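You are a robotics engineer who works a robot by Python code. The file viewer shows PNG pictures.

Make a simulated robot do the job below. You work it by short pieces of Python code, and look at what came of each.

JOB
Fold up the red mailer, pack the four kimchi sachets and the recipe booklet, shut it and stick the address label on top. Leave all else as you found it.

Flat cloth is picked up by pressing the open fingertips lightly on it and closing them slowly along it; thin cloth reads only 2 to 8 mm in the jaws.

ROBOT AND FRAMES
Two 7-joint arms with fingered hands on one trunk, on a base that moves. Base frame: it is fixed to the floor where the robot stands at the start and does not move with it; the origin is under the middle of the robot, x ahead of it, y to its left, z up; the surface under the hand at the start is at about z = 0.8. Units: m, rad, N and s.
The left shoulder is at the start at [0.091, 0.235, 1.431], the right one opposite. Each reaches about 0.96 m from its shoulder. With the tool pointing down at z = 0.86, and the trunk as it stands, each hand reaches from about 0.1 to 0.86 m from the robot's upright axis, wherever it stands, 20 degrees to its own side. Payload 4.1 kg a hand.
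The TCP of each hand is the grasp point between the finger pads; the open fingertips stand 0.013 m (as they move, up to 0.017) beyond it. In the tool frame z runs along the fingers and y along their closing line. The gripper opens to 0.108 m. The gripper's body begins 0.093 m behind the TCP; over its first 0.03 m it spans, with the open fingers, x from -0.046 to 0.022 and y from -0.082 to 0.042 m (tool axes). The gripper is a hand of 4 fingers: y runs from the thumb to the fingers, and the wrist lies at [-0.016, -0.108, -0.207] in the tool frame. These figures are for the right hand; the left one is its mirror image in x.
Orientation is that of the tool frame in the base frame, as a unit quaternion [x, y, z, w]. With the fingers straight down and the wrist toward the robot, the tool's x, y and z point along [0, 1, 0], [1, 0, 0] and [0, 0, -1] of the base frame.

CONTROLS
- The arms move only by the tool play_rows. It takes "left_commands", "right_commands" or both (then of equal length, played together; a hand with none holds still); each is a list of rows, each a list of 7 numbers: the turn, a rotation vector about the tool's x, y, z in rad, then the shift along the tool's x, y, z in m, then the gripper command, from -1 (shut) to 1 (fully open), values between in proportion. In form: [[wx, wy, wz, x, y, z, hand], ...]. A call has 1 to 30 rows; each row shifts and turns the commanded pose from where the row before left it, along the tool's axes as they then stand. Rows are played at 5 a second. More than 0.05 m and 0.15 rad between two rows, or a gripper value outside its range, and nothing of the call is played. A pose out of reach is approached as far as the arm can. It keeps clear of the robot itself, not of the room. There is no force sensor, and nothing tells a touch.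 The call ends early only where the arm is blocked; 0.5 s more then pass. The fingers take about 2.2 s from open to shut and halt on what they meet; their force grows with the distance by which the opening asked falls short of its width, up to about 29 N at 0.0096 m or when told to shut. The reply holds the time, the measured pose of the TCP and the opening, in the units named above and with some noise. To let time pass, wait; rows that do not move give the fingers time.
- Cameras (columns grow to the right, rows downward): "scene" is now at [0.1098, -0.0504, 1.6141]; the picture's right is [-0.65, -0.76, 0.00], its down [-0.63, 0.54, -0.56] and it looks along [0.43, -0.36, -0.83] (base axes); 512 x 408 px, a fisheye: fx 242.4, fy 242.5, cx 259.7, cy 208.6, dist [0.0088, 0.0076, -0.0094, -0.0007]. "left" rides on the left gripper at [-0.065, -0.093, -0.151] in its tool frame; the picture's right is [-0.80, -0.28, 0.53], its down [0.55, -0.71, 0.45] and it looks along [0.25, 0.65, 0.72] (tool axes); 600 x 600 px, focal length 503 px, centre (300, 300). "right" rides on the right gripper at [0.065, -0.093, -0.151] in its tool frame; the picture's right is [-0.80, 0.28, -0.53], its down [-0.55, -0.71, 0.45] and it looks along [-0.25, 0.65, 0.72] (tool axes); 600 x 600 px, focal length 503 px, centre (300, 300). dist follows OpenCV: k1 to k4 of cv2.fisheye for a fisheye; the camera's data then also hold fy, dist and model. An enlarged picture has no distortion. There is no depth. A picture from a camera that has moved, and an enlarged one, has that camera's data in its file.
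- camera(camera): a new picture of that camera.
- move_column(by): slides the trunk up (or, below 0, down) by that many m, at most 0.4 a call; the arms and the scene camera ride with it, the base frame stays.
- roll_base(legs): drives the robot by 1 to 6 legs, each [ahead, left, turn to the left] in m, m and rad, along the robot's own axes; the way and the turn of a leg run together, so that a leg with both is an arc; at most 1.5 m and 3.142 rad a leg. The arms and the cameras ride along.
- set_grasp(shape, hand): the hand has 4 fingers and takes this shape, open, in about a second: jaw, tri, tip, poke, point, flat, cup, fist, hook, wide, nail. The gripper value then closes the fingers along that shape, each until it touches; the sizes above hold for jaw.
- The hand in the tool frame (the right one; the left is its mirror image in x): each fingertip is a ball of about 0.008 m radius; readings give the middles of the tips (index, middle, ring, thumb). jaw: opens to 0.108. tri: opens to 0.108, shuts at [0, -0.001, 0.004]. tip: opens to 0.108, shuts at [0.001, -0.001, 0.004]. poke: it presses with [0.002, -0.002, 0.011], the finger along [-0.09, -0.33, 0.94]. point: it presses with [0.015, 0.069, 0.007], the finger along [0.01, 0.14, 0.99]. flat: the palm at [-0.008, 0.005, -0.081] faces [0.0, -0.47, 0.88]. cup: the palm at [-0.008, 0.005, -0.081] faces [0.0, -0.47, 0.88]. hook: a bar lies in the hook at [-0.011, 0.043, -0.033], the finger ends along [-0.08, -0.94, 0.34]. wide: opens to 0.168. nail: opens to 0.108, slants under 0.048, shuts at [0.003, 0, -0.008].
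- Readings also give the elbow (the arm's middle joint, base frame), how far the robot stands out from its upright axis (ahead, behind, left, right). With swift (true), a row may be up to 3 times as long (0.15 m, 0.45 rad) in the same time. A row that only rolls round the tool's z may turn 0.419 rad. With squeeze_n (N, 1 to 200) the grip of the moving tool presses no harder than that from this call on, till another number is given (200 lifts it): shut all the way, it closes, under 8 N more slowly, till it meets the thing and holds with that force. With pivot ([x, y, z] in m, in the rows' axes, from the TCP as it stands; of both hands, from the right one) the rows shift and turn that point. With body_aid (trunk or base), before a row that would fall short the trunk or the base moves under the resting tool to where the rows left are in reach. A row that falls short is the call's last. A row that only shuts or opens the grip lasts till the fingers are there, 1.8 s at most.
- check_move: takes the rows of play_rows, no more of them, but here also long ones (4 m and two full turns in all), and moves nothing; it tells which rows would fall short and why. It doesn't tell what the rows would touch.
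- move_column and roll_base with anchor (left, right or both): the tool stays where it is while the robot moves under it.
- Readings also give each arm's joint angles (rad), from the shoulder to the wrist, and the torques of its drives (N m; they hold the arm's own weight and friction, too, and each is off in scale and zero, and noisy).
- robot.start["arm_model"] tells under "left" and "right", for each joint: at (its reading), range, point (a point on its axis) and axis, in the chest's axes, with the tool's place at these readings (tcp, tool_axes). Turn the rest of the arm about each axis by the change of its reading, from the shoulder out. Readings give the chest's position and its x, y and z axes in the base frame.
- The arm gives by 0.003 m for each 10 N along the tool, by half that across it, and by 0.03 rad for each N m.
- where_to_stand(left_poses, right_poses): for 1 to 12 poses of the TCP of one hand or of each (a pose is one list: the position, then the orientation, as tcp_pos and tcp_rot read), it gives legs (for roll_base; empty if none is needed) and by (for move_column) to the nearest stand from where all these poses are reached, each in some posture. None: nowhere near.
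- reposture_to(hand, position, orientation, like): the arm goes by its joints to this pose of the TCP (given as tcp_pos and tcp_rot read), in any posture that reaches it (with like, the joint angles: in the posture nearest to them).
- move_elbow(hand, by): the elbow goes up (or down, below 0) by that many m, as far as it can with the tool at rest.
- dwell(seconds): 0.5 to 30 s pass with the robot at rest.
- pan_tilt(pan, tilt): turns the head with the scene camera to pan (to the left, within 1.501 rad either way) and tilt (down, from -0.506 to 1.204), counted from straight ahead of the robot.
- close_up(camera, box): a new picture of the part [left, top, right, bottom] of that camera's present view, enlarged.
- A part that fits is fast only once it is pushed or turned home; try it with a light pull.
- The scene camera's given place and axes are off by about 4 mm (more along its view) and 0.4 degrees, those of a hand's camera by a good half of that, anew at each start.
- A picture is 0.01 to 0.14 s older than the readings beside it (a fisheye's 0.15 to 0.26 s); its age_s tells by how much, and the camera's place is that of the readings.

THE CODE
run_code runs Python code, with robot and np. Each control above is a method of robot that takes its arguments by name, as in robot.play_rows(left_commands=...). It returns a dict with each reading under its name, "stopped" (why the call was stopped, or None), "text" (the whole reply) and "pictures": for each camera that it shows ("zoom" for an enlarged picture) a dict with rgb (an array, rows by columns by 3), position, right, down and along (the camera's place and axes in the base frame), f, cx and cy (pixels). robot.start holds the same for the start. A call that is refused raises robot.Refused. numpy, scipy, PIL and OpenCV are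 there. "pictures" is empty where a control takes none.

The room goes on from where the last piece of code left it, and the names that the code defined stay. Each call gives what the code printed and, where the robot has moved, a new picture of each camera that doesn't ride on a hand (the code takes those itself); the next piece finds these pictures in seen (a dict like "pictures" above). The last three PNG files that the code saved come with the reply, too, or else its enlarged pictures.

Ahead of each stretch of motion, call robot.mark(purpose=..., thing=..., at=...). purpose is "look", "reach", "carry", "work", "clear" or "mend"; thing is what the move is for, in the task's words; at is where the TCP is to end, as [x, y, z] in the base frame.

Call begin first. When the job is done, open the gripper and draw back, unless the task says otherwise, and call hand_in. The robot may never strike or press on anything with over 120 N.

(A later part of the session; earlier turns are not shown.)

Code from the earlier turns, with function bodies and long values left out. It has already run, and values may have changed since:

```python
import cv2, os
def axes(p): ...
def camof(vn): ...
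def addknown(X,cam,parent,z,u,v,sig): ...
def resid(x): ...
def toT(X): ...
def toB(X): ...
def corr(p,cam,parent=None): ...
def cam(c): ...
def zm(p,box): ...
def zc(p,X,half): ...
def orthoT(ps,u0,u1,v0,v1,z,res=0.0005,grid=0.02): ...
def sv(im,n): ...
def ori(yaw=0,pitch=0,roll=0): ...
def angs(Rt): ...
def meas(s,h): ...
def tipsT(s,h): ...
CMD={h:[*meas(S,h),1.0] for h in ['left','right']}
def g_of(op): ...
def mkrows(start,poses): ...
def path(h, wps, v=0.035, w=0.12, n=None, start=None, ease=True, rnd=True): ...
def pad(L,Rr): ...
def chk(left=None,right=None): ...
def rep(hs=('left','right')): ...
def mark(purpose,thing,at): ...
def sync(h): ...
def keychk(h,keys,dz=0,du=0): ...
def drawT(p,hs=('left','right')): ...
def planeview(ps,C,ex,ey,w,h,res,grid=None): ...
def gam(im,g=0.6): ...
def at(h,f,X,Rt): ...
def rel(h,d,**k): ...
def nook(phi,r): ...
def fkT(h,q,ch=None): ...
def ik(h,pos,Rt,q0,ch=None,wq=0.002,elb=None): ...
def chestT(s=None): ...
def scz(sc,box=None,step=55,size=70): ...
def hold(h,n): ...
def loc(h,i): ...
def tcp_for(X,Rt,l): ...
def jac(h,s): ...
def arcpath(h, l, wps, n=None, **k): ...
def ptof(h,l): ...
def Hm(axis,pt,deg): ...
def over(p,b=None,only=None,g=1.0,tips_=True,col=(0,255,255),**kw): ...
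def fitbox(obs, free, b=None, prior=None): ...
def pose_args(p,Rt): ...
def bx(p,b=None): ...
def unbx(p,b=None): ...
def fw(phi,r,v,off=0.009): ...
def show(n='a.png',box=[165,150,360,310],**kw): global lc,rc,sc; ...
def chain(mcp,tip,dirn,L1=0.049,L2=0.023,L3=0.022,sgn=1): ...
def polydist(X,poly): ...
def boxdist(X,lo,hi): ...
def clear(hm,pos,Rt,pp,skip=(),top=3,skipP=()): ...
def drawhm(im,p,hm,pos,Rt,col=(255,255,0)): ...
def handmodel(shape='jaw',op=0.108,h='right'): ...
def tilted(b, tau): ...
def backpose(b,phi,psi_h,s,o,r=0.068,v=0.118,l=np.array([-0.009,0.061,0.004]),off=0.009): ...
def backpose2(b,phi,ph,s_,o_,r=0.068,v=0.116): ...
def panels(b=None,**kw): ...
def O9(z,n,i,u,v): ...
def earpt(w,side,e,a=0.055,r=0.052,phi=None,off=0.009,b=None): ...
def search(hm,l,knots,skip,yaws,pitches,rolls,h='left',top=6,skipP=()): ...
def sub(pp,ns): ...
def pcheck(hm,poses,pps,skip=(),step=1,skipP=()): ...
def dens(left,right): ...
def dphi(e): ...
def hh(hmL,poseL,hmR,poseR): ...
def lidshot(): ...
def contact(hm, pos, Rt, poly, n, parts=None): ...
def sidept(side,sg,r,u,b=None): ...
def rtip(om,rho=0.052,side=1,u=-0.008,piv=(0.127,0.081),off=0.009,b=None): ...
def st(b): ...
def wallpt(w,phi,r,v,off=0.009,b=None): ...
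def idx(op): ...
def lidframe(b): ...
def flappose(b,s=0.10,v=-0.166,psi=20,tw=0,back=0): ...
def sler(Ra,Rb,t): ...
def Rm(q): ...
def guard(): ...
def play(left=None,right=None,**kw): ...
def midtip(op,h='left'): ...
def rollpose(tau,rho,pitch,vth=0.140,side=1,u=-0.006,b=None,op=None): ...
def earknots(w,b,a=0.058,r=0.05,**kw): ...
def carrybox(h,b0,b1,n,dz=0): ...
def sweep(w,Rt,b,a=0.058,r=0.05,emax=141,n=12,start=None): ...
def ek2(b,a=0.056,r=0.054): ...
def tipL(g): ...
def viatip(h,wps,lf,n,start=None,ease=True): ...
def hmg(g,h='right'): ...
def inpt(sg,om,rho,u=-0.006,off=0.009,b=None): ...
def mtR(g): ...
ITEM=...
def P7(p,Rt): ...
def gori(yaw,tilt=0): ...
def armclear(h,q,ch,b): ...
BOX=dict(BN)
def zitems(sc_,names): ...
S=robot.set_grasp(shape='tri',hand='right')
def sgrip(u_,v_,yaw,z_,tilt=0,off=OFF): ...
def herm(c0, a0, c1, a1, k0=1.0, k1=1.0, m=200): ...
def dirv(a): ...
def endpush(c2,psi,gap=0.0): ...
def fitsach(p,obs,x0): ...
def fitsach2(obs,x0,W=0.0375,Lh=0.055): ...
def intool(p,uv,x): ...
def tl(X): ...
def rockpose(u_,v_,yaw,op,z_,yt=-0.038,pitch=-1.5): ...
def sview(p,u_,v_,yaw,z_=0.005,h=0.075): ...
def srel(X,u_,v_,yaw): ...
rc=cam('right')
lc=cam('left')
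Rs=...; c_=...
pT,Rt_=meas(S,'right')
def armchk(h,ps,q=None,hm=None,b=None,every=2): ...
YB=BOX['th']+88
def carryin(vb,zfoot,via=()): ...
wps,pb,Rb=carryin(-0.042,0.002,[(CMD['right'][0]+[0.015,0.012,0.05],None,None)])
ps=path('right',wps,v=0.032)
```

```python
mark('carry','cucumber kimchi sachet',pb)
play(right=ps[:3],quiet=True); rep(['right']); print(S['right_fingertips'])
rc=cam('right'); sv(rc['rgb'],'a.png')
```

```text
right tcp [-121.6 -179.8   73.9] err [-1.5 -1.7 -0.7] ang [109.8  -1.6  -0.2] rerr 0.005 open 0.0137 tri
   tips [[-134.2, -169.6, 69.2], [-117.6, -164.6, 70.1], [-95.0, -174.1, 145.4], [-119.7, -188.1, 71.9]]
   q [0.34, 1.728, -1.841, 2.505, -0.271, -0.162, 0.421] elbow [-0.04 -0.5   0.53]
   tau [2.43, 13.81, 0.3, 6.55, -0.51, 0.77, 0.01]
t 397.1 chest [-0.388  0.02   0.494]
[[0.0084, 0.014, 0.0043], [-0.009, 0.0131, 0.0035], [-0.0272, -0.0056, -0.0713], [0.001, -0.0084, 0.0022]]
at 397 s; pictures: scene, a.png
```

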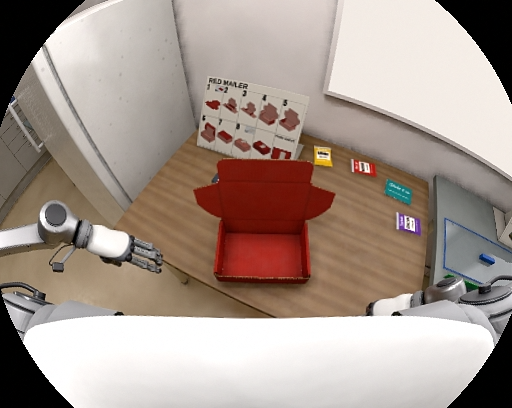

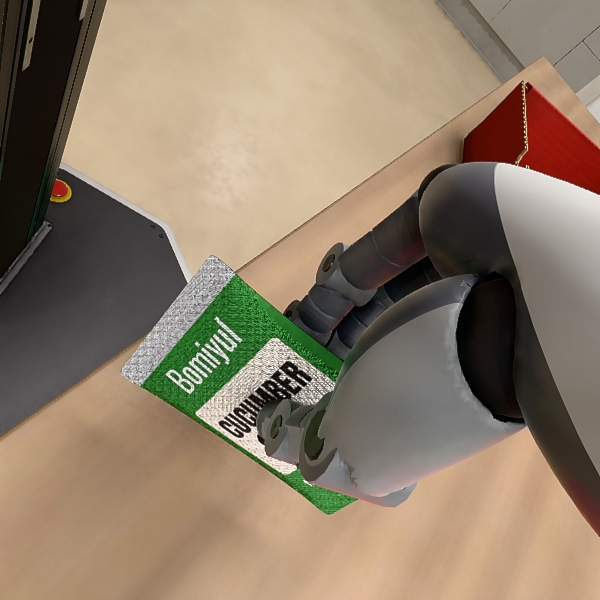

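```python
c_,Rs=fitsach2([(rc,(-1,1),(212,253),1),(rc,(-1,-1),(118.5,371),1),(rc,(1,-1),(329,516.5),1)],[-.12,-.18,.065,20,0,65])
pT,Rt_=meas(S,'right')
print('in tool',((Rt_.T@(c_-pT))*1000).round(1),'foot',((Rt_.T@(c_-0.0375*Rs[:,1]-pT))*1000).round(1))
```

```text
centre [-122.  -181.9   68.7] yaw,pitch,roll [15.2 -0.  76.6] res [ 0. -0. -0.  0. -0.  0.]
[[-177.3, -188.0, 105.2], [-172.8, -204.7, 32.2], [-71.2, -159.2, 105.3], [-66.6, -175.9, 32.3]]
in tool [ 1.  -1.7  5.2] foot [ 1.8 -9.3 41.9]
at 397 s; pictures: none, as the robot has not moved
```

```python
def placeplan(vb,zf,foot=(0.0,-0.007,0.042),pitch=-16,dyaw=2,ub=-0.002):
    Rb=ori(BOX['th']+90+dyaw,pitch,0)
    F_=bx((ub,vb-0.0375,zf+0.0005)); pb=F_-Rb@np.array(foot)
    wps=[(bx((-0.012,-0.19,0.15)),ori(BOX['th']+90+dyaw,pitch*0.5,0),None),(pb*[1,1,0]+[0,0,0.145]-0.015*dirv(BOX['th']+90),Rb,None),(pb+[0,0,0.07],None,None),(pb,None,None)]
    return wps,pb,Rb
wps,pb,Rb=placeplan(-0.042,0.002)
ps=path('right',wps,v=0.032)
print(len(ps)); armchk('right',ps,every=3); chk(right=ps)
pr2=pb+0.022*dirv(BOX['th']+90)-[0,0,0.008]
print(clear(hmg(g_of(0.07)),pr2,Rb,panels(BOX)))
```

```text
18
0 [-117. -175.   76.] e0.0000 q4 2.51 (0.315, 'dR') [(63.9, 'i2', 'table'), (151.9, 'r0', 'F')]
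3 [ -71. -124.   98.] e0.0000 q4 2.51 (0.249, 'dR') [(85.8, 'i2', 'table'), (105.5, 'r0', 'sR')]
6 [-10. -58. 127.] e0.0015 q4 2.51 (0.177, 'dR') [(81.0, 'i2', 'sR'), (81.1, 'm2', 'aR')]
9 [ 30.  12. 149.] e0.0000 q4 2.45 (0.119, 'T') [(57.4, 'palm', 'dR'), (58.8, 'palm', 'L')]
12 [ -4.  99. 145.] e0.0000 q4 2.42 (0.052, 'T') [(45.7, 'wrist', 'T'), (49.8, 'palm', 'L')]
15 [-11. 114.  61.] e0.0000 q4 2.26 (0.026, 'T') [(37.3, 'wrist', 'T'), (37.7, 'wrist', 'L')]
17 [-11. 114.  41.] e0.0000 q4 2.22 (0.024, 'T') [(24.8, 'i2', 'base'), (26.8, 'i2', 'table')]
every row is in reach
right fingertips at the last pose, as now bent (base frame): [[0.552, -0.368, 0.834], [0.57, -0.365, 0.836], [0.586, -0.357, 0.912], [0.565, -0.386, 0.842]]
[(7.4, 'i2', 'base'), (9.4, 'i2', 'table'), (32.6, 't2', 'bR')]
at 397 s; pictures: scene
```

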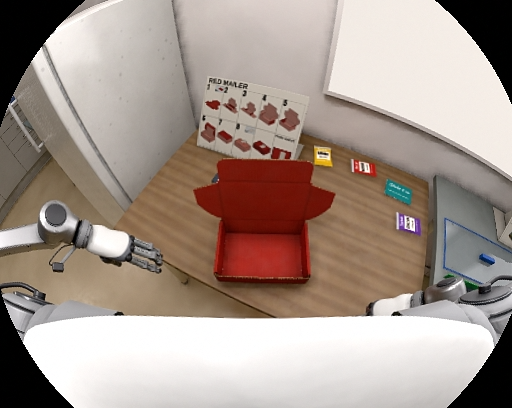

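```python
mark('carry','cucumber kimchi sachet',pb)
play(right=ps,quiet=True); rep(['right'])
show('a.png',box=[170,130,360,320])
```

```text
right tcp [-12.3 113.4  39.6] err [-1.8 -0.4 -1.3] ang [118.  -16.2  -0. ] rerr 0.004 open 0.011 tri
   tips [[-26.2, 119.1, 32.4], [-9.1, 127.3, 33.3], [4.8, 139.0, 109.6], [-10.9, 107.1, 40.6]]
   q [0.991, 0.822, -1.677, 2.286, 0.796, -0.96, 0.195] elbow [ 0.14 -0.23  0.37]
   tau [15.8, 5.63, 6.27, 6.2, -1.08, 0.52, 0.02]
t 405.5 chest [-0.386  0.024  0.494]
at 405 s; pictures: scene, a.png
```

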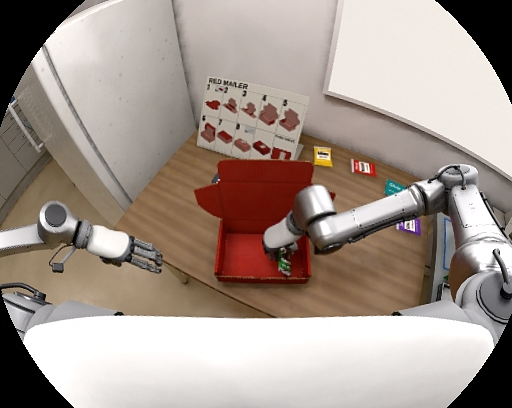

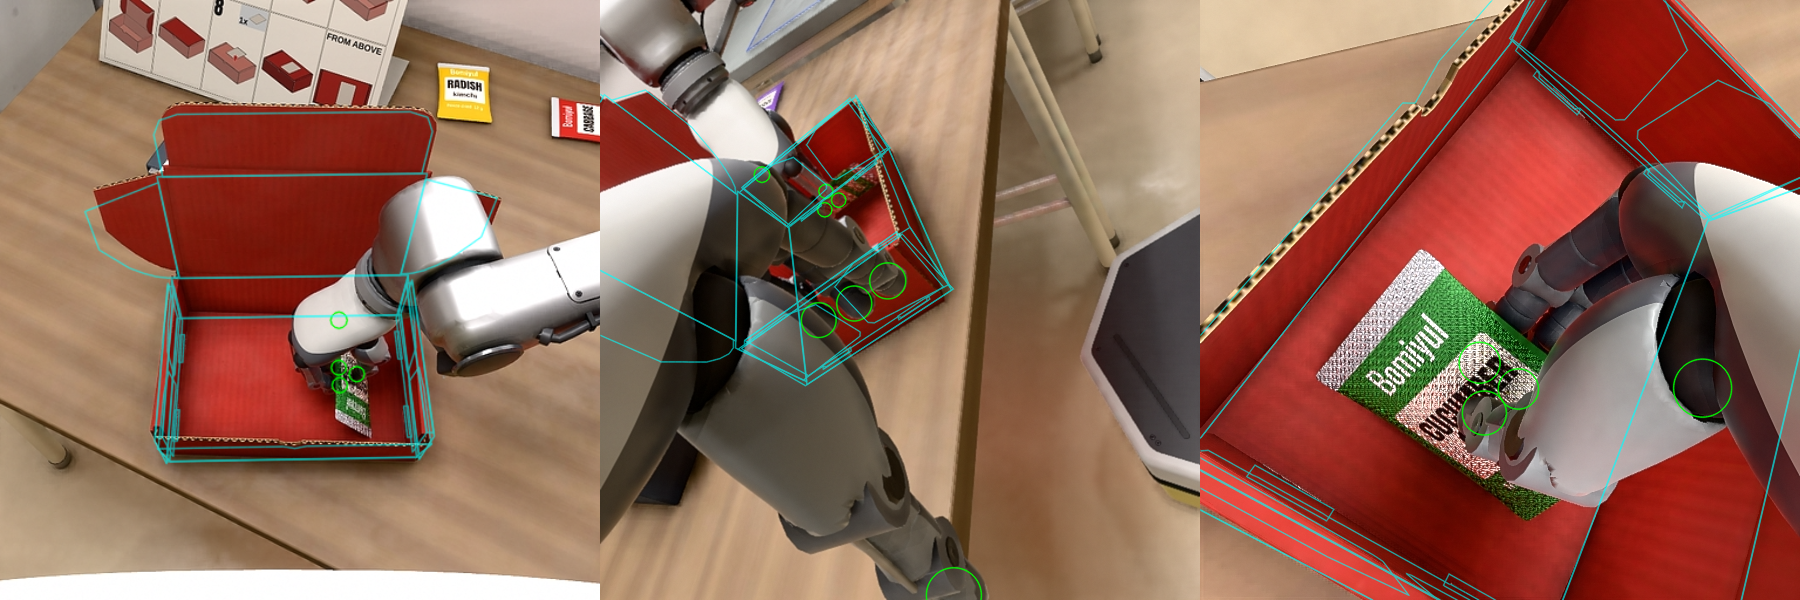

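```python
def laydown(pb,Rb,dz=0.008,sh=0.024,op=0.072):
    s0=(pb,Rb,g_of(0.010)); pe=pb+sh*dirv(BOX['th']+90)-[0,0,dz]
    a=path('right',[(pe,Rb,g_of(op))],start=s0,n=7,ease=False)
    a=[(a[max(i-1,0)][0] if i else pb,Rb,a[i][2]) for i in range(7)]+[a[-1]]*2
    return a,pe
ld,pe=laydown(pb,Rb)
mark('clear','cucumber kimchi sachet',pe+[0,0,0.09])
up=path('right',[(pe+[0,0,0.095],None,None)],start=ld[-1],n=4)
play(right=ld+up,quiet=True); rep(['right'])
show('a.png',box=[170,130,360,320])
```

```text
right tcp [-21.4 135.1 126.4] err [-0.4 -0.3 -1.5] ang [ 1.179e+02 -1.620e+01 -1.000e-01] rerr 0.004 open 0.0729 tri
   tips [[-47.6, 166.1, 110.8], [-32.6, 174.1, 110.5], [-2.4, 156.7, 185.9], [2.6, 99.8, 136.0]]
   q [1.14, 0.826, -1.578, 2.423, 0.958, -1.063, 0.286] elbow [ 0.16 -0.2   0.42]
   tau [16.84, 4.91, 7.36, 4.94, -0.99, 0.46, 0.02]
t 409.7 chest [-0.386  0.022  0.494]
at 410 s; pictures: scene, a.png
```

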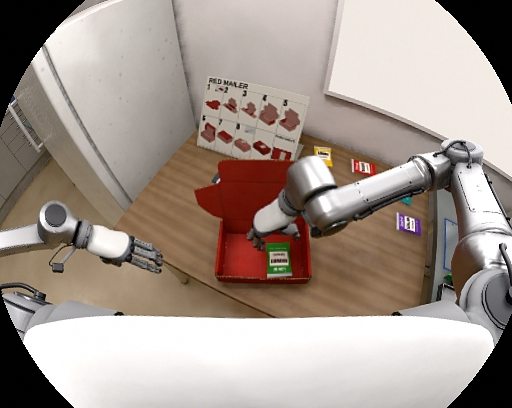

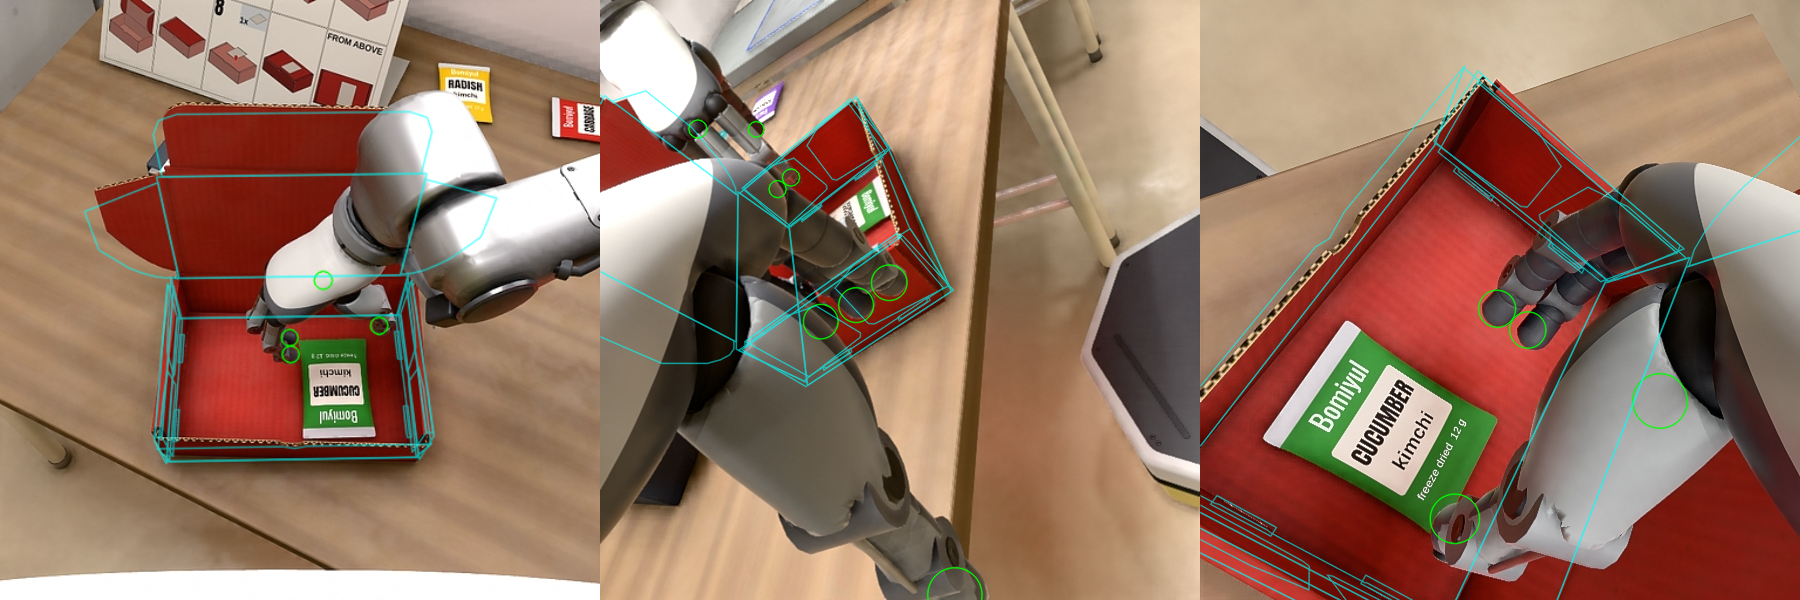

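```python
ph=rockpose(0.296,-0.278,7.2,0.074,0.030,yt=-0.036)
ps=path('right',[(bx((-0.012,-0.17,0.135)),ori(105,-8,0),ph[2]),(ph[0]+[-0.03,0.02,0.045],ph[1],None),ph],v=0.04,w=0.14)
print(len(ps)); armchk('right',ps,every=3); chk(right=ps)
```

```text
21
0 [-19. 130. 128.] e0.0000 q4 2.43 (0.039, 'T') [(42.1, 'wrist', 'T'), (48.7, 'palm', 'L')]
3 [ 11.  55. 133.] e0.0001 q4 2.51 (0.083, 'T') [(48.9, 'm2', 'aR'), (48.9, 'm2', 'bR')]
6 [ 64. -26. 126.] e0.0000 q4 2.48 (0.151, 'dR') [(24.0, 'r0', 'dR'), (51.7, 'i2', 'aR')]
9 [123. -90. 112.] e0.0000 q4 2.36 (0.192, 'dR') [(64.9, 'i0', 'dR'), (95.5, 'i2', 'table')]
12 [ 182. -154.   98.] e0.0000 q4 2.21 (0.231, 'dR') [(82.5, 'i2', 'table'), (162.1, 'i0', 'dR')]
15 [ 241. -218.   83.] e0.0000 q4 2.06 (0.263, 'dR') [(69.5, 'i2', 'table'), (134.3, 't2', 'table2')]
18 [ 293. -267.   47.] e0.0000 q4 1.84 (0.289, 'dR') [(33.9, 'i2', 'table'), (80.5, 'r2', 'table2')]
20 [ 305. -275.   30.] e0.0000 q4 1.76 (0.297, 'dR') [(16.8, 'i2', 'table'), (71.9, 'r1', 'table2')]
every row is in reach
right fingertips at the last pose, as now bent (base frame): [[0.816, -0.829, 0.826], [0.814, -0.847, 0.826], [0.764, -0.859, 0.891], [0.728, -0.832, 0.829]]
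at 410 s; pictures: scene
```

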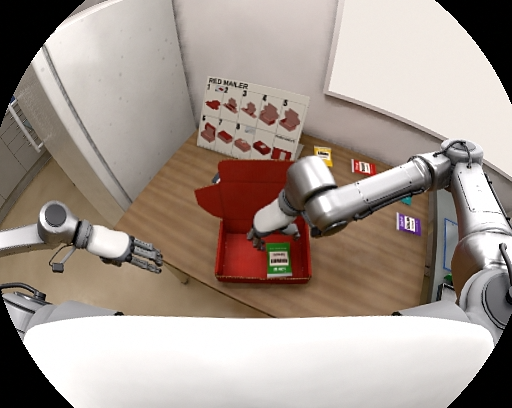

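```python
ps=path('right',[(bx((-0.016,-0.215,0.122)),ori(100,-6,0),ph[2]),(ph[0]+[-0.03,0.02,0.04],ph[1],None),ph],v=0.04,w=0.14)
mark('reach','scallion kimchi sachet',ph[0]-[0,0,0.018])
play(right=ps,quiet=True); rep(['right'])
rc=cam('right'); print(srel(tipsT(S,'right'),0.296,-0.278,7.2))
sv(np.hstack([rc['rgb'],sview(rc,0.296,-0.278,7.2)]),'a.png')
```

```text
right tcp [ 302.3 -277.    29.9] err [-2.3 -2.1 -0.1] ang [ 7.1 -1.5 -0.2] rerr 0.003 open 0.0742 tri
   tips [[345.3, -262.7, 24.8], [347.5, -280.4, 24.9], [300.5, -304.2, 90.1], [259.8, -287.0, 28.5]]
   q [0.438, 1.531, -1.339, 1.791, 0.155, -0.496, 1.787] elbow [ 0.01 -0.47  0.46]
   tau [9.31, 18.16, 6.84, 1.34, -0.6, -0.14, 0.07]
t 414.9 chest [-0.386  0.021  0.493]
[[ 50.8   9.   24.8]
 [ 50.8  -8.8  24.9]
 [  1.2 -26.6  90.1]
 [-37.   -4.4  28.5]]
at 415 s; pictures: scene, a.png
```

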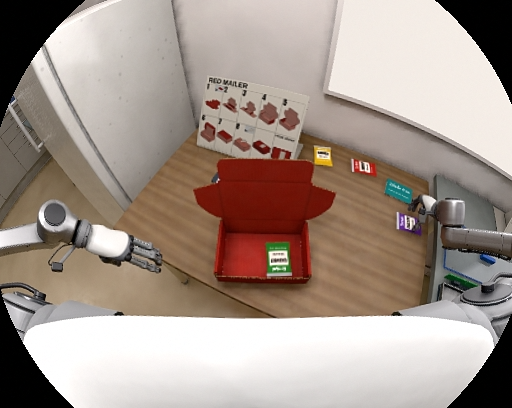

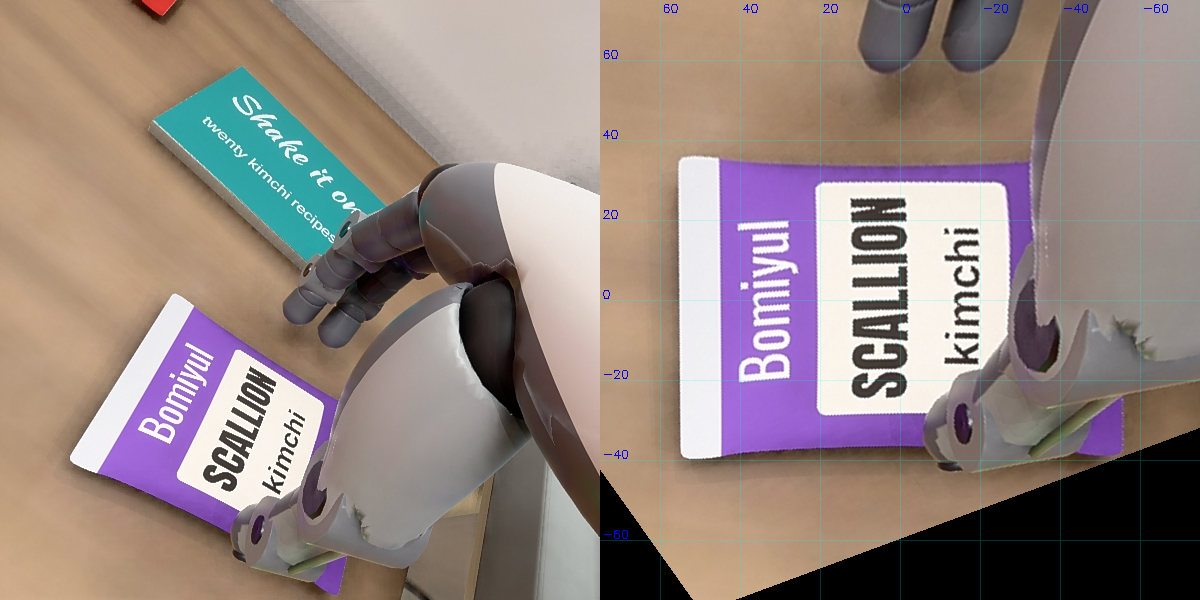

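```python
def flip(pr):
    p,Rt,g=pr; Z=np.array([0,0,1.0])
    a=[(p+0.011*Z,Rt,g),(p+0.005*Z,Rt,g),(p+0.001*Z,Rt,g),(p,Rt,g)]
    for o_,dz_ in [(0.066,0),(0.058,0),(0.050,0),(0.042,0),(0.034,0),(0.026,0.001),(0.018,0.004),(0.010,0.009),(0.002,0.014),(0,0.019),(0,0.023),(0,0.024)]: a.append((p+dz_*Z,Rt,g_of(o_)))
    return a
ITEM['scallion']=(0.296-0.0015,-0.278,7.2)
pr=rockpose(*ITEM['scallion'],0.074,0.0118,yt=-0.036)
mark('work','scallion kimchi sachet',pr[0]+[0,0,0.024])
play(right=flip(pr),quiet=True); rep(['right']); print(S['right_fingertips'])
rc=cam('right'); sc=cam('scene'); sv(np.hstack([rc['rgb'],cv2.resize(zc(sc,pr[0],30)['rgb'],(600,600))]),'a.png')
```

```text
right tcp [ 303.2 -276.    36.4] err [ 0.1 -1.1  0.6] ang [ 7.1 -1.5 -0.2] rerr 0.003 open 0.0183 tri
   tips [[319.3, -264.2, 31.6], [323.1, -283.6, 32.5], [299.6, -302.9, 96.7], [286.5, -278.6, 34.0]]
   q [0.463, 1.545, -1.367, 1.806, 0.154, -0.497, 1.801] elbow [ 0.01 -0.47  0.47]
   tau [9.72, 18.65, 6.02, 1.55, -0.49, -0.05, 0.03]
t 419.3 chest [-0.388  0.021  0.492]
[[0.0097, 0.0175, 0.0043], [-0.01, 0.0189, 0.0034], [-0.0264, -0.0086, -0.06], [-0.0005, -0.0169, 0.0029]]
at 419 s; pictures: scene, a.png
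```

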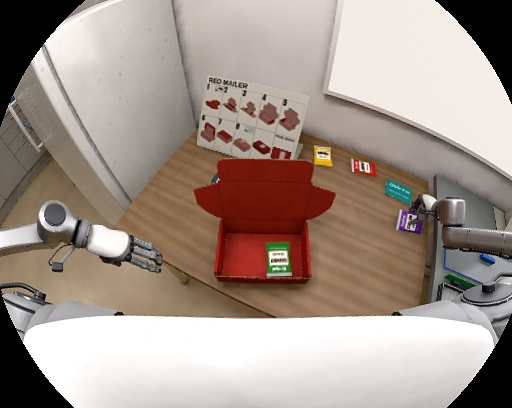

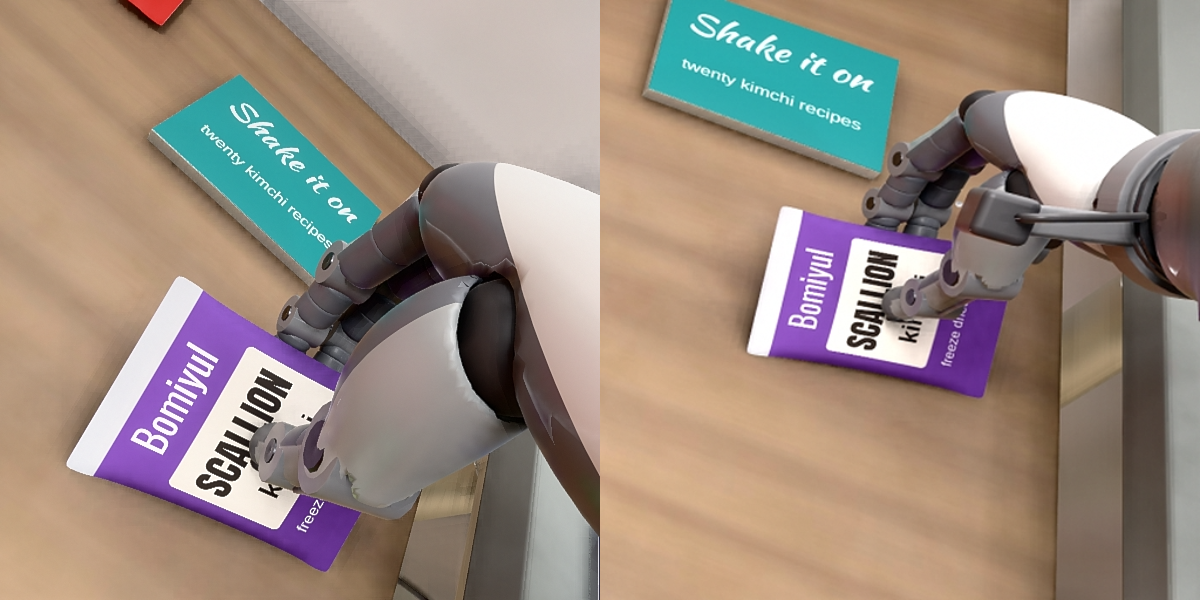

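```python
rc=cam('right'); sc=cam('scene'); sv(np.hstack([rc['rgb'],cv2.resize(zc(sc,pr[0],30)['rgb'],(600,600))]),'a.png')
```

```text
at 419 s; pictures: a.png
```

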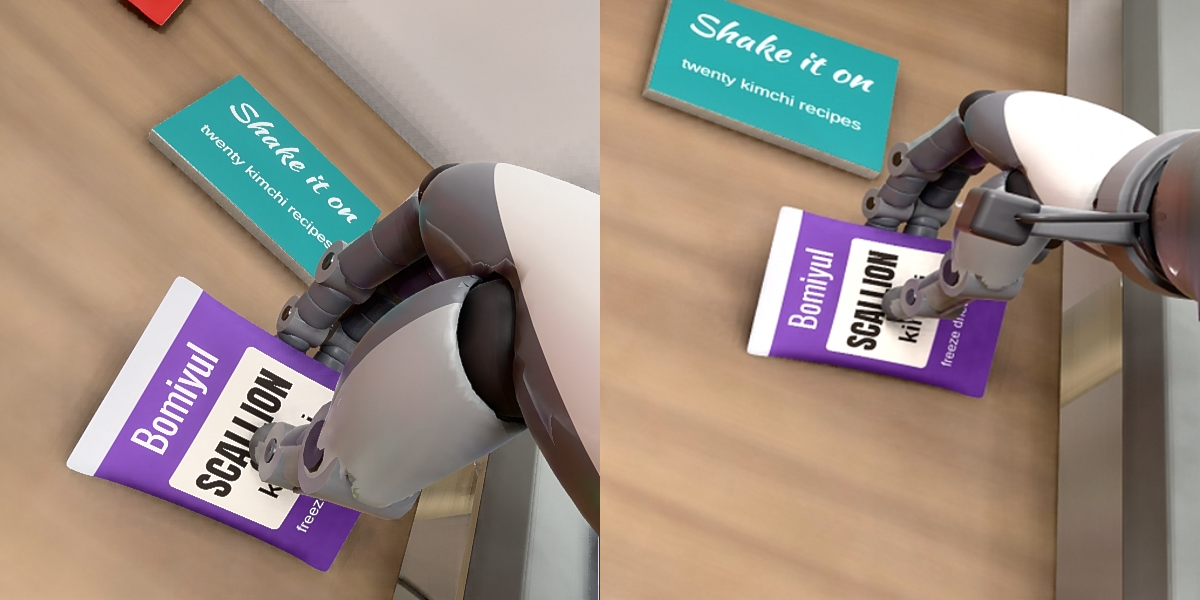

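```python
def fitin(px,yaw,roll=45):
    pT,Rt_=meas(S,'right')
    c_,Rs=fitsach2([(rc,(-1,1),px[0],1),(rc,(-1,-1),px[1],1),(rc,(1,-1),px[2],1)],[pT[0],pT[1],pT[2]-0.008,yaw-90,0,roll])
    print('in tool',((Rt_.T@(c_-pT))*1000).round(1),'foot',((Rt_.T@(c_-0.0375*Rs[:,1]-pT))*1000).round(1))
    print('tips in sachet',(((tipsT(S,'right')-c_)@Rs)*1000).round(1).tolist()); return c_,Rs
c_,Rs=fitin([(178.5,273.5),(64.5,466),(327.5,573.5)],7.2)
```

```text
centre [ 290.  -273.9   22.6] yaw,pitch,roll [-78.    0.   36.4] res [-0. -0. -0.  0.  0.  0.]
[[308.2, -213.9, 44.8], [249.1, -226.4, 0.3], [331.0, -321.5, 44.8], [271.9, -334.0, 0.3]]
in tool [  3.8 -12.5  14.2] foot [  1.3 -41.9  37.2]
tips in sachet [[-3.4, 30.0, -10.9], [16.3, 30.4, -10.0], [30.3, 46.7, 57.7], [3.9, 3.2, 11.8]]
at 419 s; pictures: none, as the robot has not moved
```

```python
p_=CMD['right'][0]
play(right=[(p_-[0,0,0.002],pr[1],-1.0),(p_-[0,0,0.003],pr[1],-1.0),(p_-[0,0,0.003],pr[1],-1.0)],squeeze_n=18,quiet=True); rep(['right']); print(S['right_fingertips'])
rc=cam('right'); sc=cam('scene'); sv(np.hstack([rc['rgb'],cv2.resize(zc(sc,pr[0],30)['rgb'],(600,600))]),'a.png')
```

```text
right tcp [ 303.3 -276.    34.1] err [ 0.2 -1.1  1.3] ang [ 7.2 -1.9 -0.1] rerr 0.008 open 0.0148 tri
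   tips [[314.8, -265.9, 31.1], [318.9, -283.1, 30.8], [302.2, -303.4, 102.5], [290.2, -277.5, 31.9]]
   q [0.471, 1.543, -1.374, 1.803, 0.171, -0.496, 1.787] elbow [ 0.01 -0.47  0.47]
   tau [9.66, 16.87, 6.19, 1.0, -0.45, -0.11, 0.03]
t 420.4 chest [-0.388  0.021  0.494]
[[0.0086, 0.0127, 0.0026], [-0.009, 0.0147, 0.0028], [-0.0272, -0.0069, -0.0681], [0.0002, -0.0131, 0.0026]]
at 420 s; pictures: scene, a.png
```

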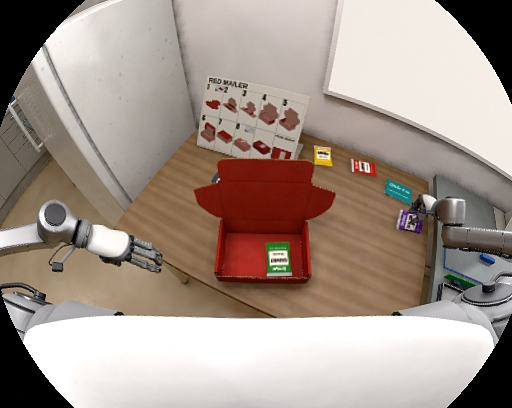

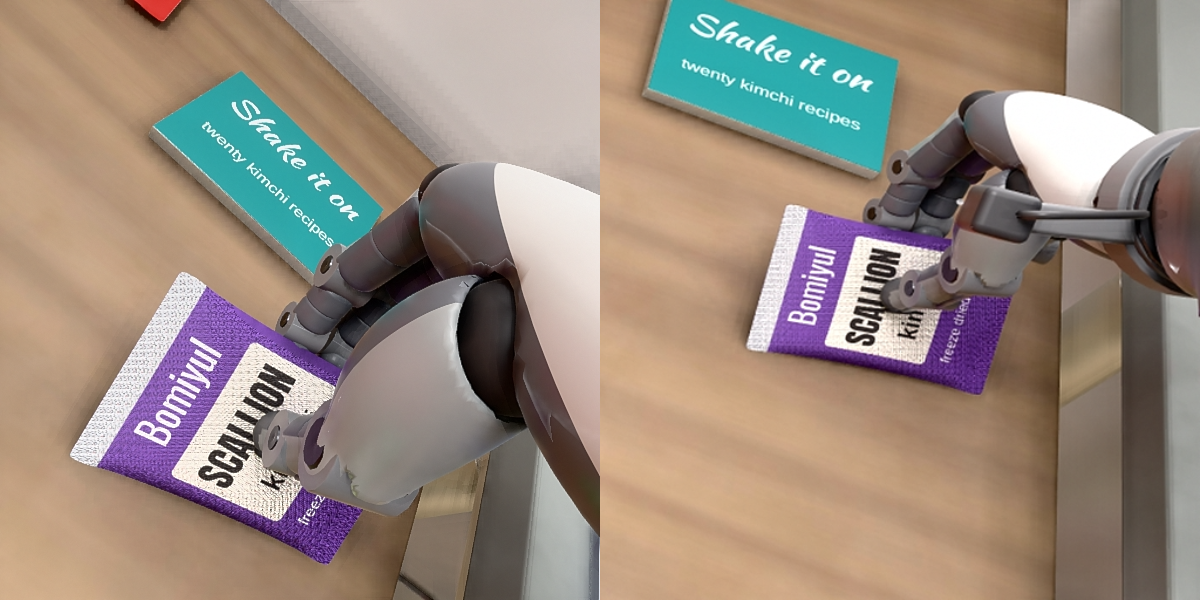

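```python
p_=CMD['right'][0]
mark('carry','scallion kimchi sachet',p_+[-0.02,0.015,0.055])
play(right=[(p_+np.array(d_),pr[1],-1.0) for d_ in [(-0.001,0,0.004),(-0.003,0,0.009),(-0.006,0.002,0.016),(-0.01,0.005,0.026),(-0.016,0.01,0.04),(-0.025,0.018,0.055)]],squeeze_n=12,quiet=True); rep(['right']); print(S['right_fingertips'])
rc=cam('right'); sc=cam('scene'); sv(np.hstack([rc['rgb'],cv2.resize(zc(sc,CMD['right'][0],30)['rgb'],(600,600))]),'a.png')
```

```text
right tcp [ 278.1 -257.9   87.5] err [-0.  -1.  -0.3] ang [ 7.1 -1.4 -0.2] rerr 0.004 open 0.0112 tri
   tips [[287.2, -248.0, 84.4], [290.0, -266.9, 85.3], [279.7, -285.8, 158.1], [269.1, -258.0, 85.1]]
   q [0.492, 1.658, -1.354, 2.009, 0.209, -0.595, 1.782] elbow [-0.   -0.48  0.51]
   tau [9.3, 17.31, 6.58, 1.43, -0.65, 0.02, 0.05]
t 422.1 chest [-0.387  0.021  0.493]
[[0.0087, 0.0103, 0.0028], [-0.0104, 0.0107, 0.002], [-0.0281, -0.0036, -0.0705], [0.001, -0.0089, 0.0026]]
at 422 s; pictures: scene, a.png
```

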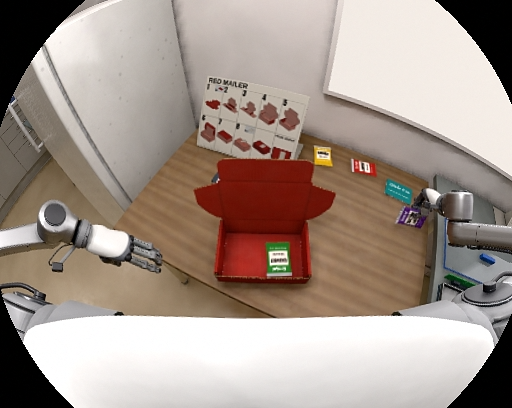

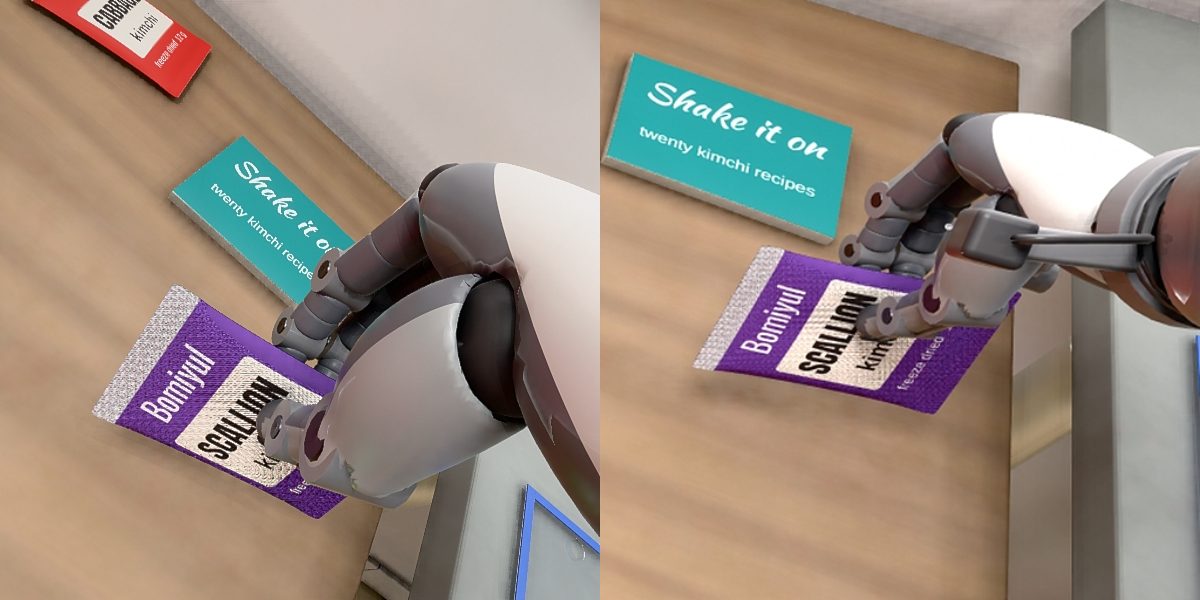

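```python
c_,Rs=fitin([(175,283.5),(89.5,412),(319.5,521)],7.2,60)
pT,Rt_=meas(S,'right'); foot=Rt_.T@(c_-0.0375*Rs[:,1]-pT)
def placeplan(vb,zf,foot,pitch=-10,dyaw=0,ub=-0.004,via=(),zc=0.148):
    Rb=ori(BOX['th']+90+dyaw,pitch,0)
    F_=bx((ub,vb-0.0375,zf+0.0005)); pb=F_-Rb@np.array(foot)
    wps=list(via)+[(bx((-0.018,-0.225,zc)),ori(BOX['th']+75,0,0),None),(bx((-0.012,-0.13,zc)),ori(BOX['th']+88,pitch*0.4,0),None),(pb*[1,1,0]+[0,0,zc-0.008]-0.012*dirv(BOX['th']+90),Rb,None),(pb+[0,0,0.06],None,None),(pb,None,None)]
    return wps,pb,Rb
wps,pb,Rb=placeplan(0.041,0.002,foot*[1,0.8,1.03])
ps=path('right',wps,v=0.04,w=0.14)
print(len(ps)); armchk('right',ps,every=3); chk(right=ps)
ld,pe=laydown(pb,Rb,dz=0.014,sh=0.018,op=0.070); print(unbx(pb),unbx(pe),clear(hmg(g_of(0.07)),pe,Rb,panels(BOX)))
```

```text
centre [ 270.1 -256.    74.8] yaw,pitch,roll [-79.5  -0.7  71.8] res [-0. -0. -0. -0.  0.  0.]
[[271.5, -199.3, 109.8], [248.6, -204.4, 38.5], [291.5, -307.5, 111.1], [268.7, -312.6, 39.8]]
in tool [ 3.  -7.5 12.9] foot [  2.  -18.3  48.8]
tips in sachet [[-4.6, 14.9, -14.4], [14.5, 15.3, -13.5], [32.1, 80.1, 22.1], [2.0, 9.4, 4.5]]
25
0 [ 276. -255.   88.] e0.0000 q4 1.99 (0.284, 'dR') [(76.2, 'm2', 'table'), (93.9, 'r2', 'table2')]
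3 [ 242. -223.   97.] e0.0000 q4 2.07 (0.277, 'dR') [(84.9, 'm2', 'table'), (130.1, 'r2', 'table2')]
6 [ 185. -170.  112.] e0.0000 q4 2.19 (0.26, 'dR') [(99.8, 'm2', 'table'), (181.9, 'i0', 'dR')]
9 [ 128. -116.  127.] e0.0000 q4 2.33 (0.235, 'dR') [(110.8, 'i0', 'dR'), (114.8, 'm2', 'table')]
12 [ 71. -62. 142.] e0.0000 q4 2.46 (0.199, 'dR') [(64.8, 'r0', 'dR'), (119.4, 'm0', 'L')]
15 [ 22.  23. 148.] e0.0000 q4 2.51 (0.133, 'T') [(57.2, 'palm', 'dR'), (58.4, 'i2', 'aR')]
18 [-22. 130. 143.] e0.0000 q4 2.44 (0.05, 'T') [(48.0, 'wrist', 'T'), (51.1, 'palm', 'L')]
21 [-48. 193.  90.] e0.0000 q4 2.26 (0.026, 'T') [(39.3, 'wrist', 'T'), (44.4, 'palm', 'L')]
24 [-48. 193.  49.] e0.0000 q4 2.18 (0.02, 'T') [(34.0, 'i2', 'base'), (36.0, 'i2', 'table')]
every row is in reach
right fingertips at the last pose, as now bent (base frame): [[0.536, -0.285, 0.845], [0.554, -0.28, 0.846], [0.572, -0.278, 0.921], [0.548, -0.301, 0.85]]
[-0.00203878  0.02661366  0.04945699] [-0.00203878  0.04461366  0.03545699] [(4.1, 'r0', 'bL'), (7.1, 'r0', 'aL'), (7.1, 'r0', 'eBL')]
at 422 s; pictures: scene
```

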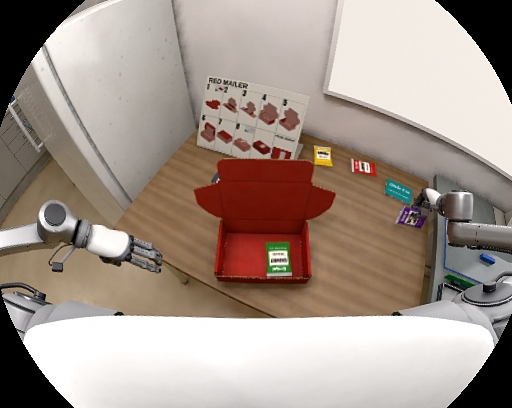

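```python
wps,pb,Rb=placeplan(0.037,0.002,foot*[1,0.8,1.03],pitch=-7,zc=0.145)
ps=path('right',wps,v=0.04,w=0.14)
ld,pe=laydown(pb,Rb,dz=0.016,sh=0.023,op=0.066); print(unbx(pb),unbx(pe),clear(hmg(g_of(0.066)),pe,Rb,panels(BOX)))
mark('carry','scallion kimchi sachet',pb)
play(right=ps,quiet=True); rep(['right'])
show('a.png',box=[170,130,360,320])
```

```text
[-0.00203878  0.02012444  0.05060231] [-0.00203878  0.04312444  0.03460231] [(8.6, 'r0', 'bL'), (10.9, 'r0', 'aL'), (11.6, 'r0', 'eBL')]
right tcp [-48.5 187.7  51.4] err [-2.8  0.5  0.8] ang [115.9  -7.    0. ] rerr 0.001 open 0.0099 tri
   tips [[-61.5, 191.7, 47.6], [-44.6, 201.1, 47.4], [-25.4, 204.5, 121.8], [-45.1, 179.8, 51.4]]
   q [1.241, 0.674, -1.948, 2.199, 0.562, -0.635, 0.621] elbow [ 0.16 -0.14  0.42]
   tau [16.03, 5.9, 5.52, 3.87, -0.74, 0.15, -0.04]
t 427.4 chest [-0.387  0.022  0.496]
at 427 s; pictures: scene, a.png
```

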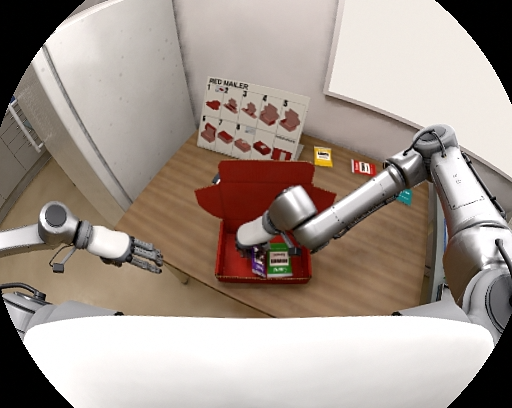

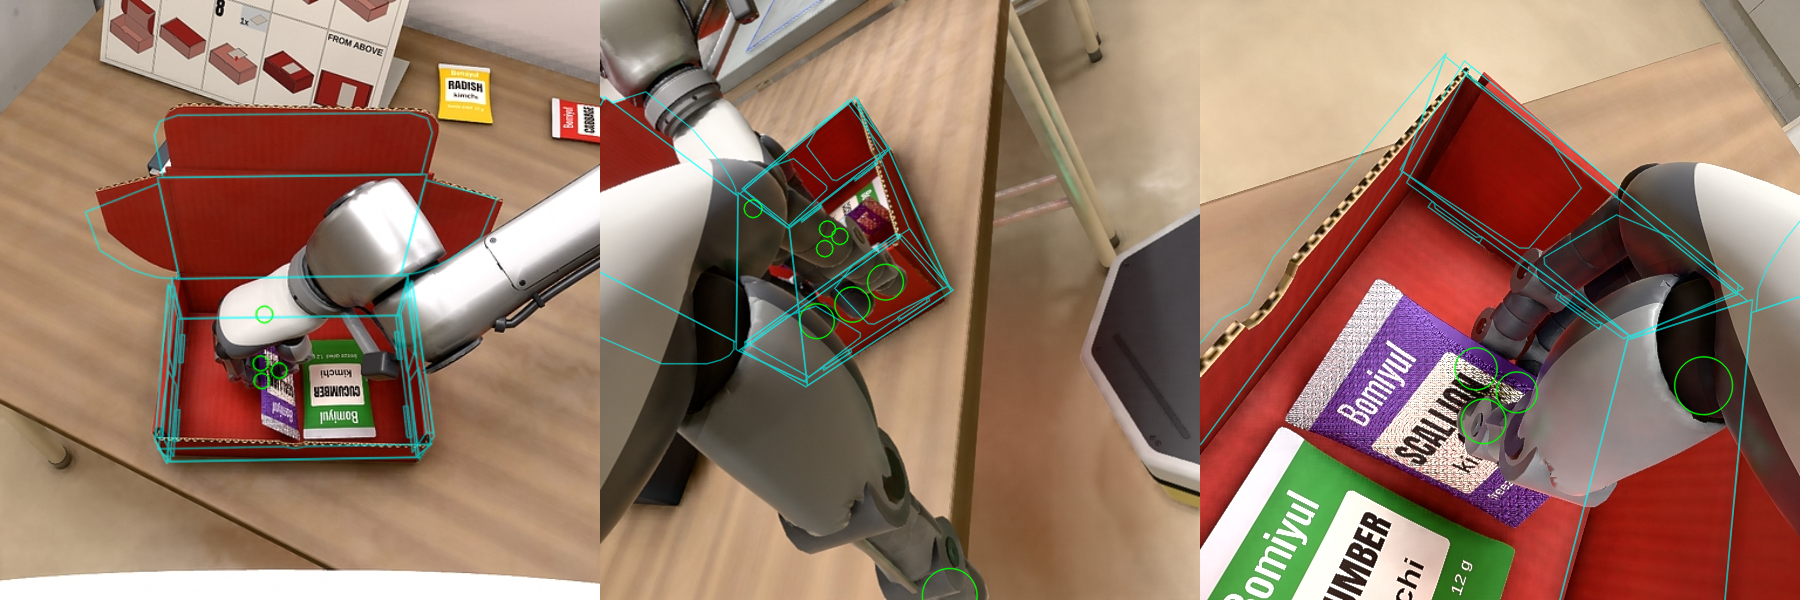

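```python
mark('clear','scallion kimchi sachet',pe+[0,0,0.09])
up=path('right',[(pe+[0,0,0.03],None,None),(pe+[0,0,0.088]-0.02*dirv(116),None,None)],start=ld[-1],n=4)
play(right=ld+up,quiet=True); rep(['right'])
show('a.png',box=[170,130,360,320])
ph=rockpose(*ITEM['cabbage'],0.074,0.030,yt=-0.036)
ps=path('right',[(bx((-0.016,-0.215,0.122)),ori(100,-6,0),ph[2]),((0.17,-0.11,0.11),ori(60,-3,0),None),(ph[0]+[-0.04,-0.01,0.04],ph[1],None),ph],v=0.04,w=0.14)
print(len(ps)); armchk('right',ps,every=3); chk(right=ps)
```

```text
right tcp [-49.2 188.9 121.7] err [-2.2 -1.  -0.9] ang [115.8  -7.    0. ] rerr 0.003 open 0.0668 tri
   tips [[-76.1, 219.2, 113.4], [-59.0, 229.6, 112.9], [-25.0, 201.2, 181.9], [-28.0, 153.8, 123.8]]
   q [1.398, 0.735, -1.92, 2.344, 0.674, -0.663, 0.663] elbow [ 0.18 -0.14  0.48]
   tau [17.45, 5.46, 6.66, 4.38, -1.05, 0.63, 0.05]
t 432.0 chest [-0.387  0.023  0.493]
24
0 [-45. 185. 123.] e0.0000 q4 2.34 (0.034, 'T') [(41.7, 'wrist', 'T'), (46.5, 'palm', 'L')]
3 [-17. 118. 122.] e0.0000 q4 2.43 (0.051, 'T') [(43.6, 't2', 'aR'), (43.6, 't2', 'bR')]
6 [ 29.   8. 122.] e0.0000 q4 2.49 (0.127, 'dR') [(25.4, 'i2', 'aR'), (25.4, 'i2', 'sR')]
9 [ 93. -61. 117.] e0.0000 q4 2.40 (0.174, 'dR') [(34.9, 'r0', 'dR'), (88.6, 'i2', 'aR')]
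12 [ 168. -109.  110.] e0.0000 q4 2.24 (0.21, 'dR') [(95.9, 'i2', 'table'), (102.8, 'i0', 'dR')]
15 [282. -89.  94.] e0.0000 q4 1.98 (0.188, 'dR') [(80.4, 'i2', 'table'), (136.9, 'cam', 'dR')]
18 [398. -68.  78.] e0.0000 q4 1.64 (0.197, 'dR') [(64.7, 'i2', 'table'), (160.7, 'cam', 'dR')]
21 [483. -51.  44.] e0.0000 q4 1.23 (0.217, 'dR') [(30.4, 'i2', 'table'), (208.3, 'cam', 'card')]
23 [497. -48.  30.] e0.0000 q4 1.12 (0.214, 'dR') [(16.8, 'i2', 'table'), (204.9, 'cam', 'card')]
every row is in reach
right fingertips at the last pose, as now bent (base frame): [[1.056, -0.652, 0.826], [1.056, -0.671, 0.826], [1.009, -0.687, 0.891], [0.974, -0.663, 0.829]]
at 432 s; pictures: scene, a.png
```

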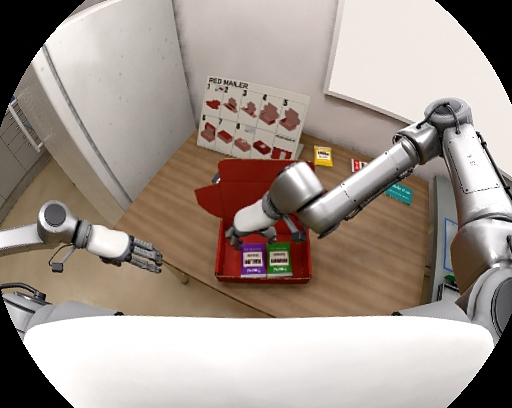

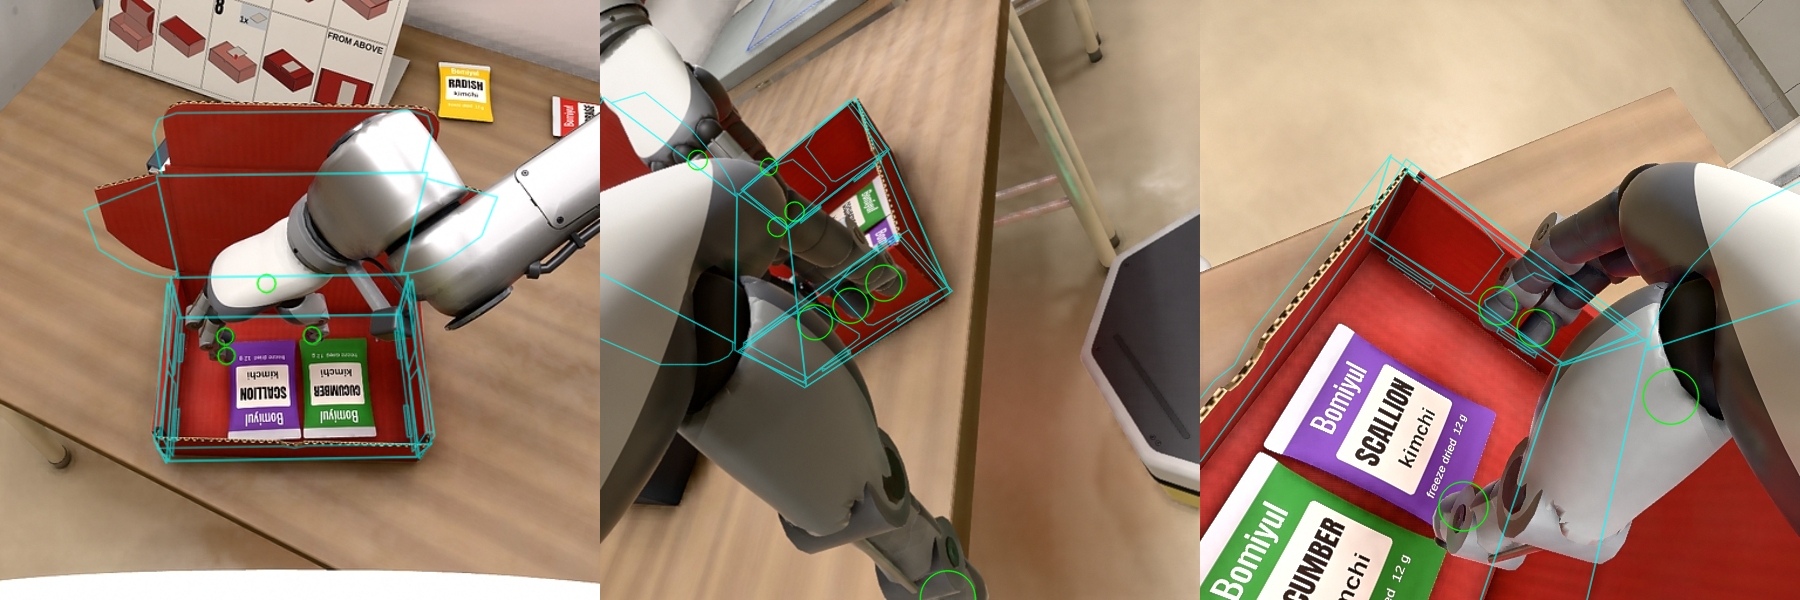

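```python
mark('reach','cabbage kimchi sachet',ph[0]-[0,0,0.018])
play(right=ps,quiet=True); rep(['right'])
rc=cam('right'); print(srel(tipsT(S,'right'),*ITEM['cabbage']))
sv(np.hstack([rc['rgb'],sview(rc,*ITEM['cabbage'])]),'a.png')
```

```text
right tcp [497.2 -48.7  27.8] err [ 0.4 -1.1 -2.2] ang [12.7 -1.8 -0.2] rerr 0.007 open 0.0728 tri
   tips [[538.2, -28.8, 22.8], [540.9, -47.9, 22.4], [498.2, -76.1, 87.9], [454.4, -64.0, 26.2]]
   q [1.04, 0.939, -1.627, 1.154, 0.855, -0.525, 1.236] elbow [ 0.15 -0.26  0.4 ]
   tau [22.14, 12.7, 7.14, -0.85, -0.92, 0.28, 0.11]
t 437.8 chest [-0.385  0.021  0.494]
[[ 53.4  11.4  22.8]
 [ 51.9  -7.8  22.4]
 [  4.2 -26.1  87.9]
 [-36.   -4.9  26.2]]
at 438 s; pictures: scene, a.png
```

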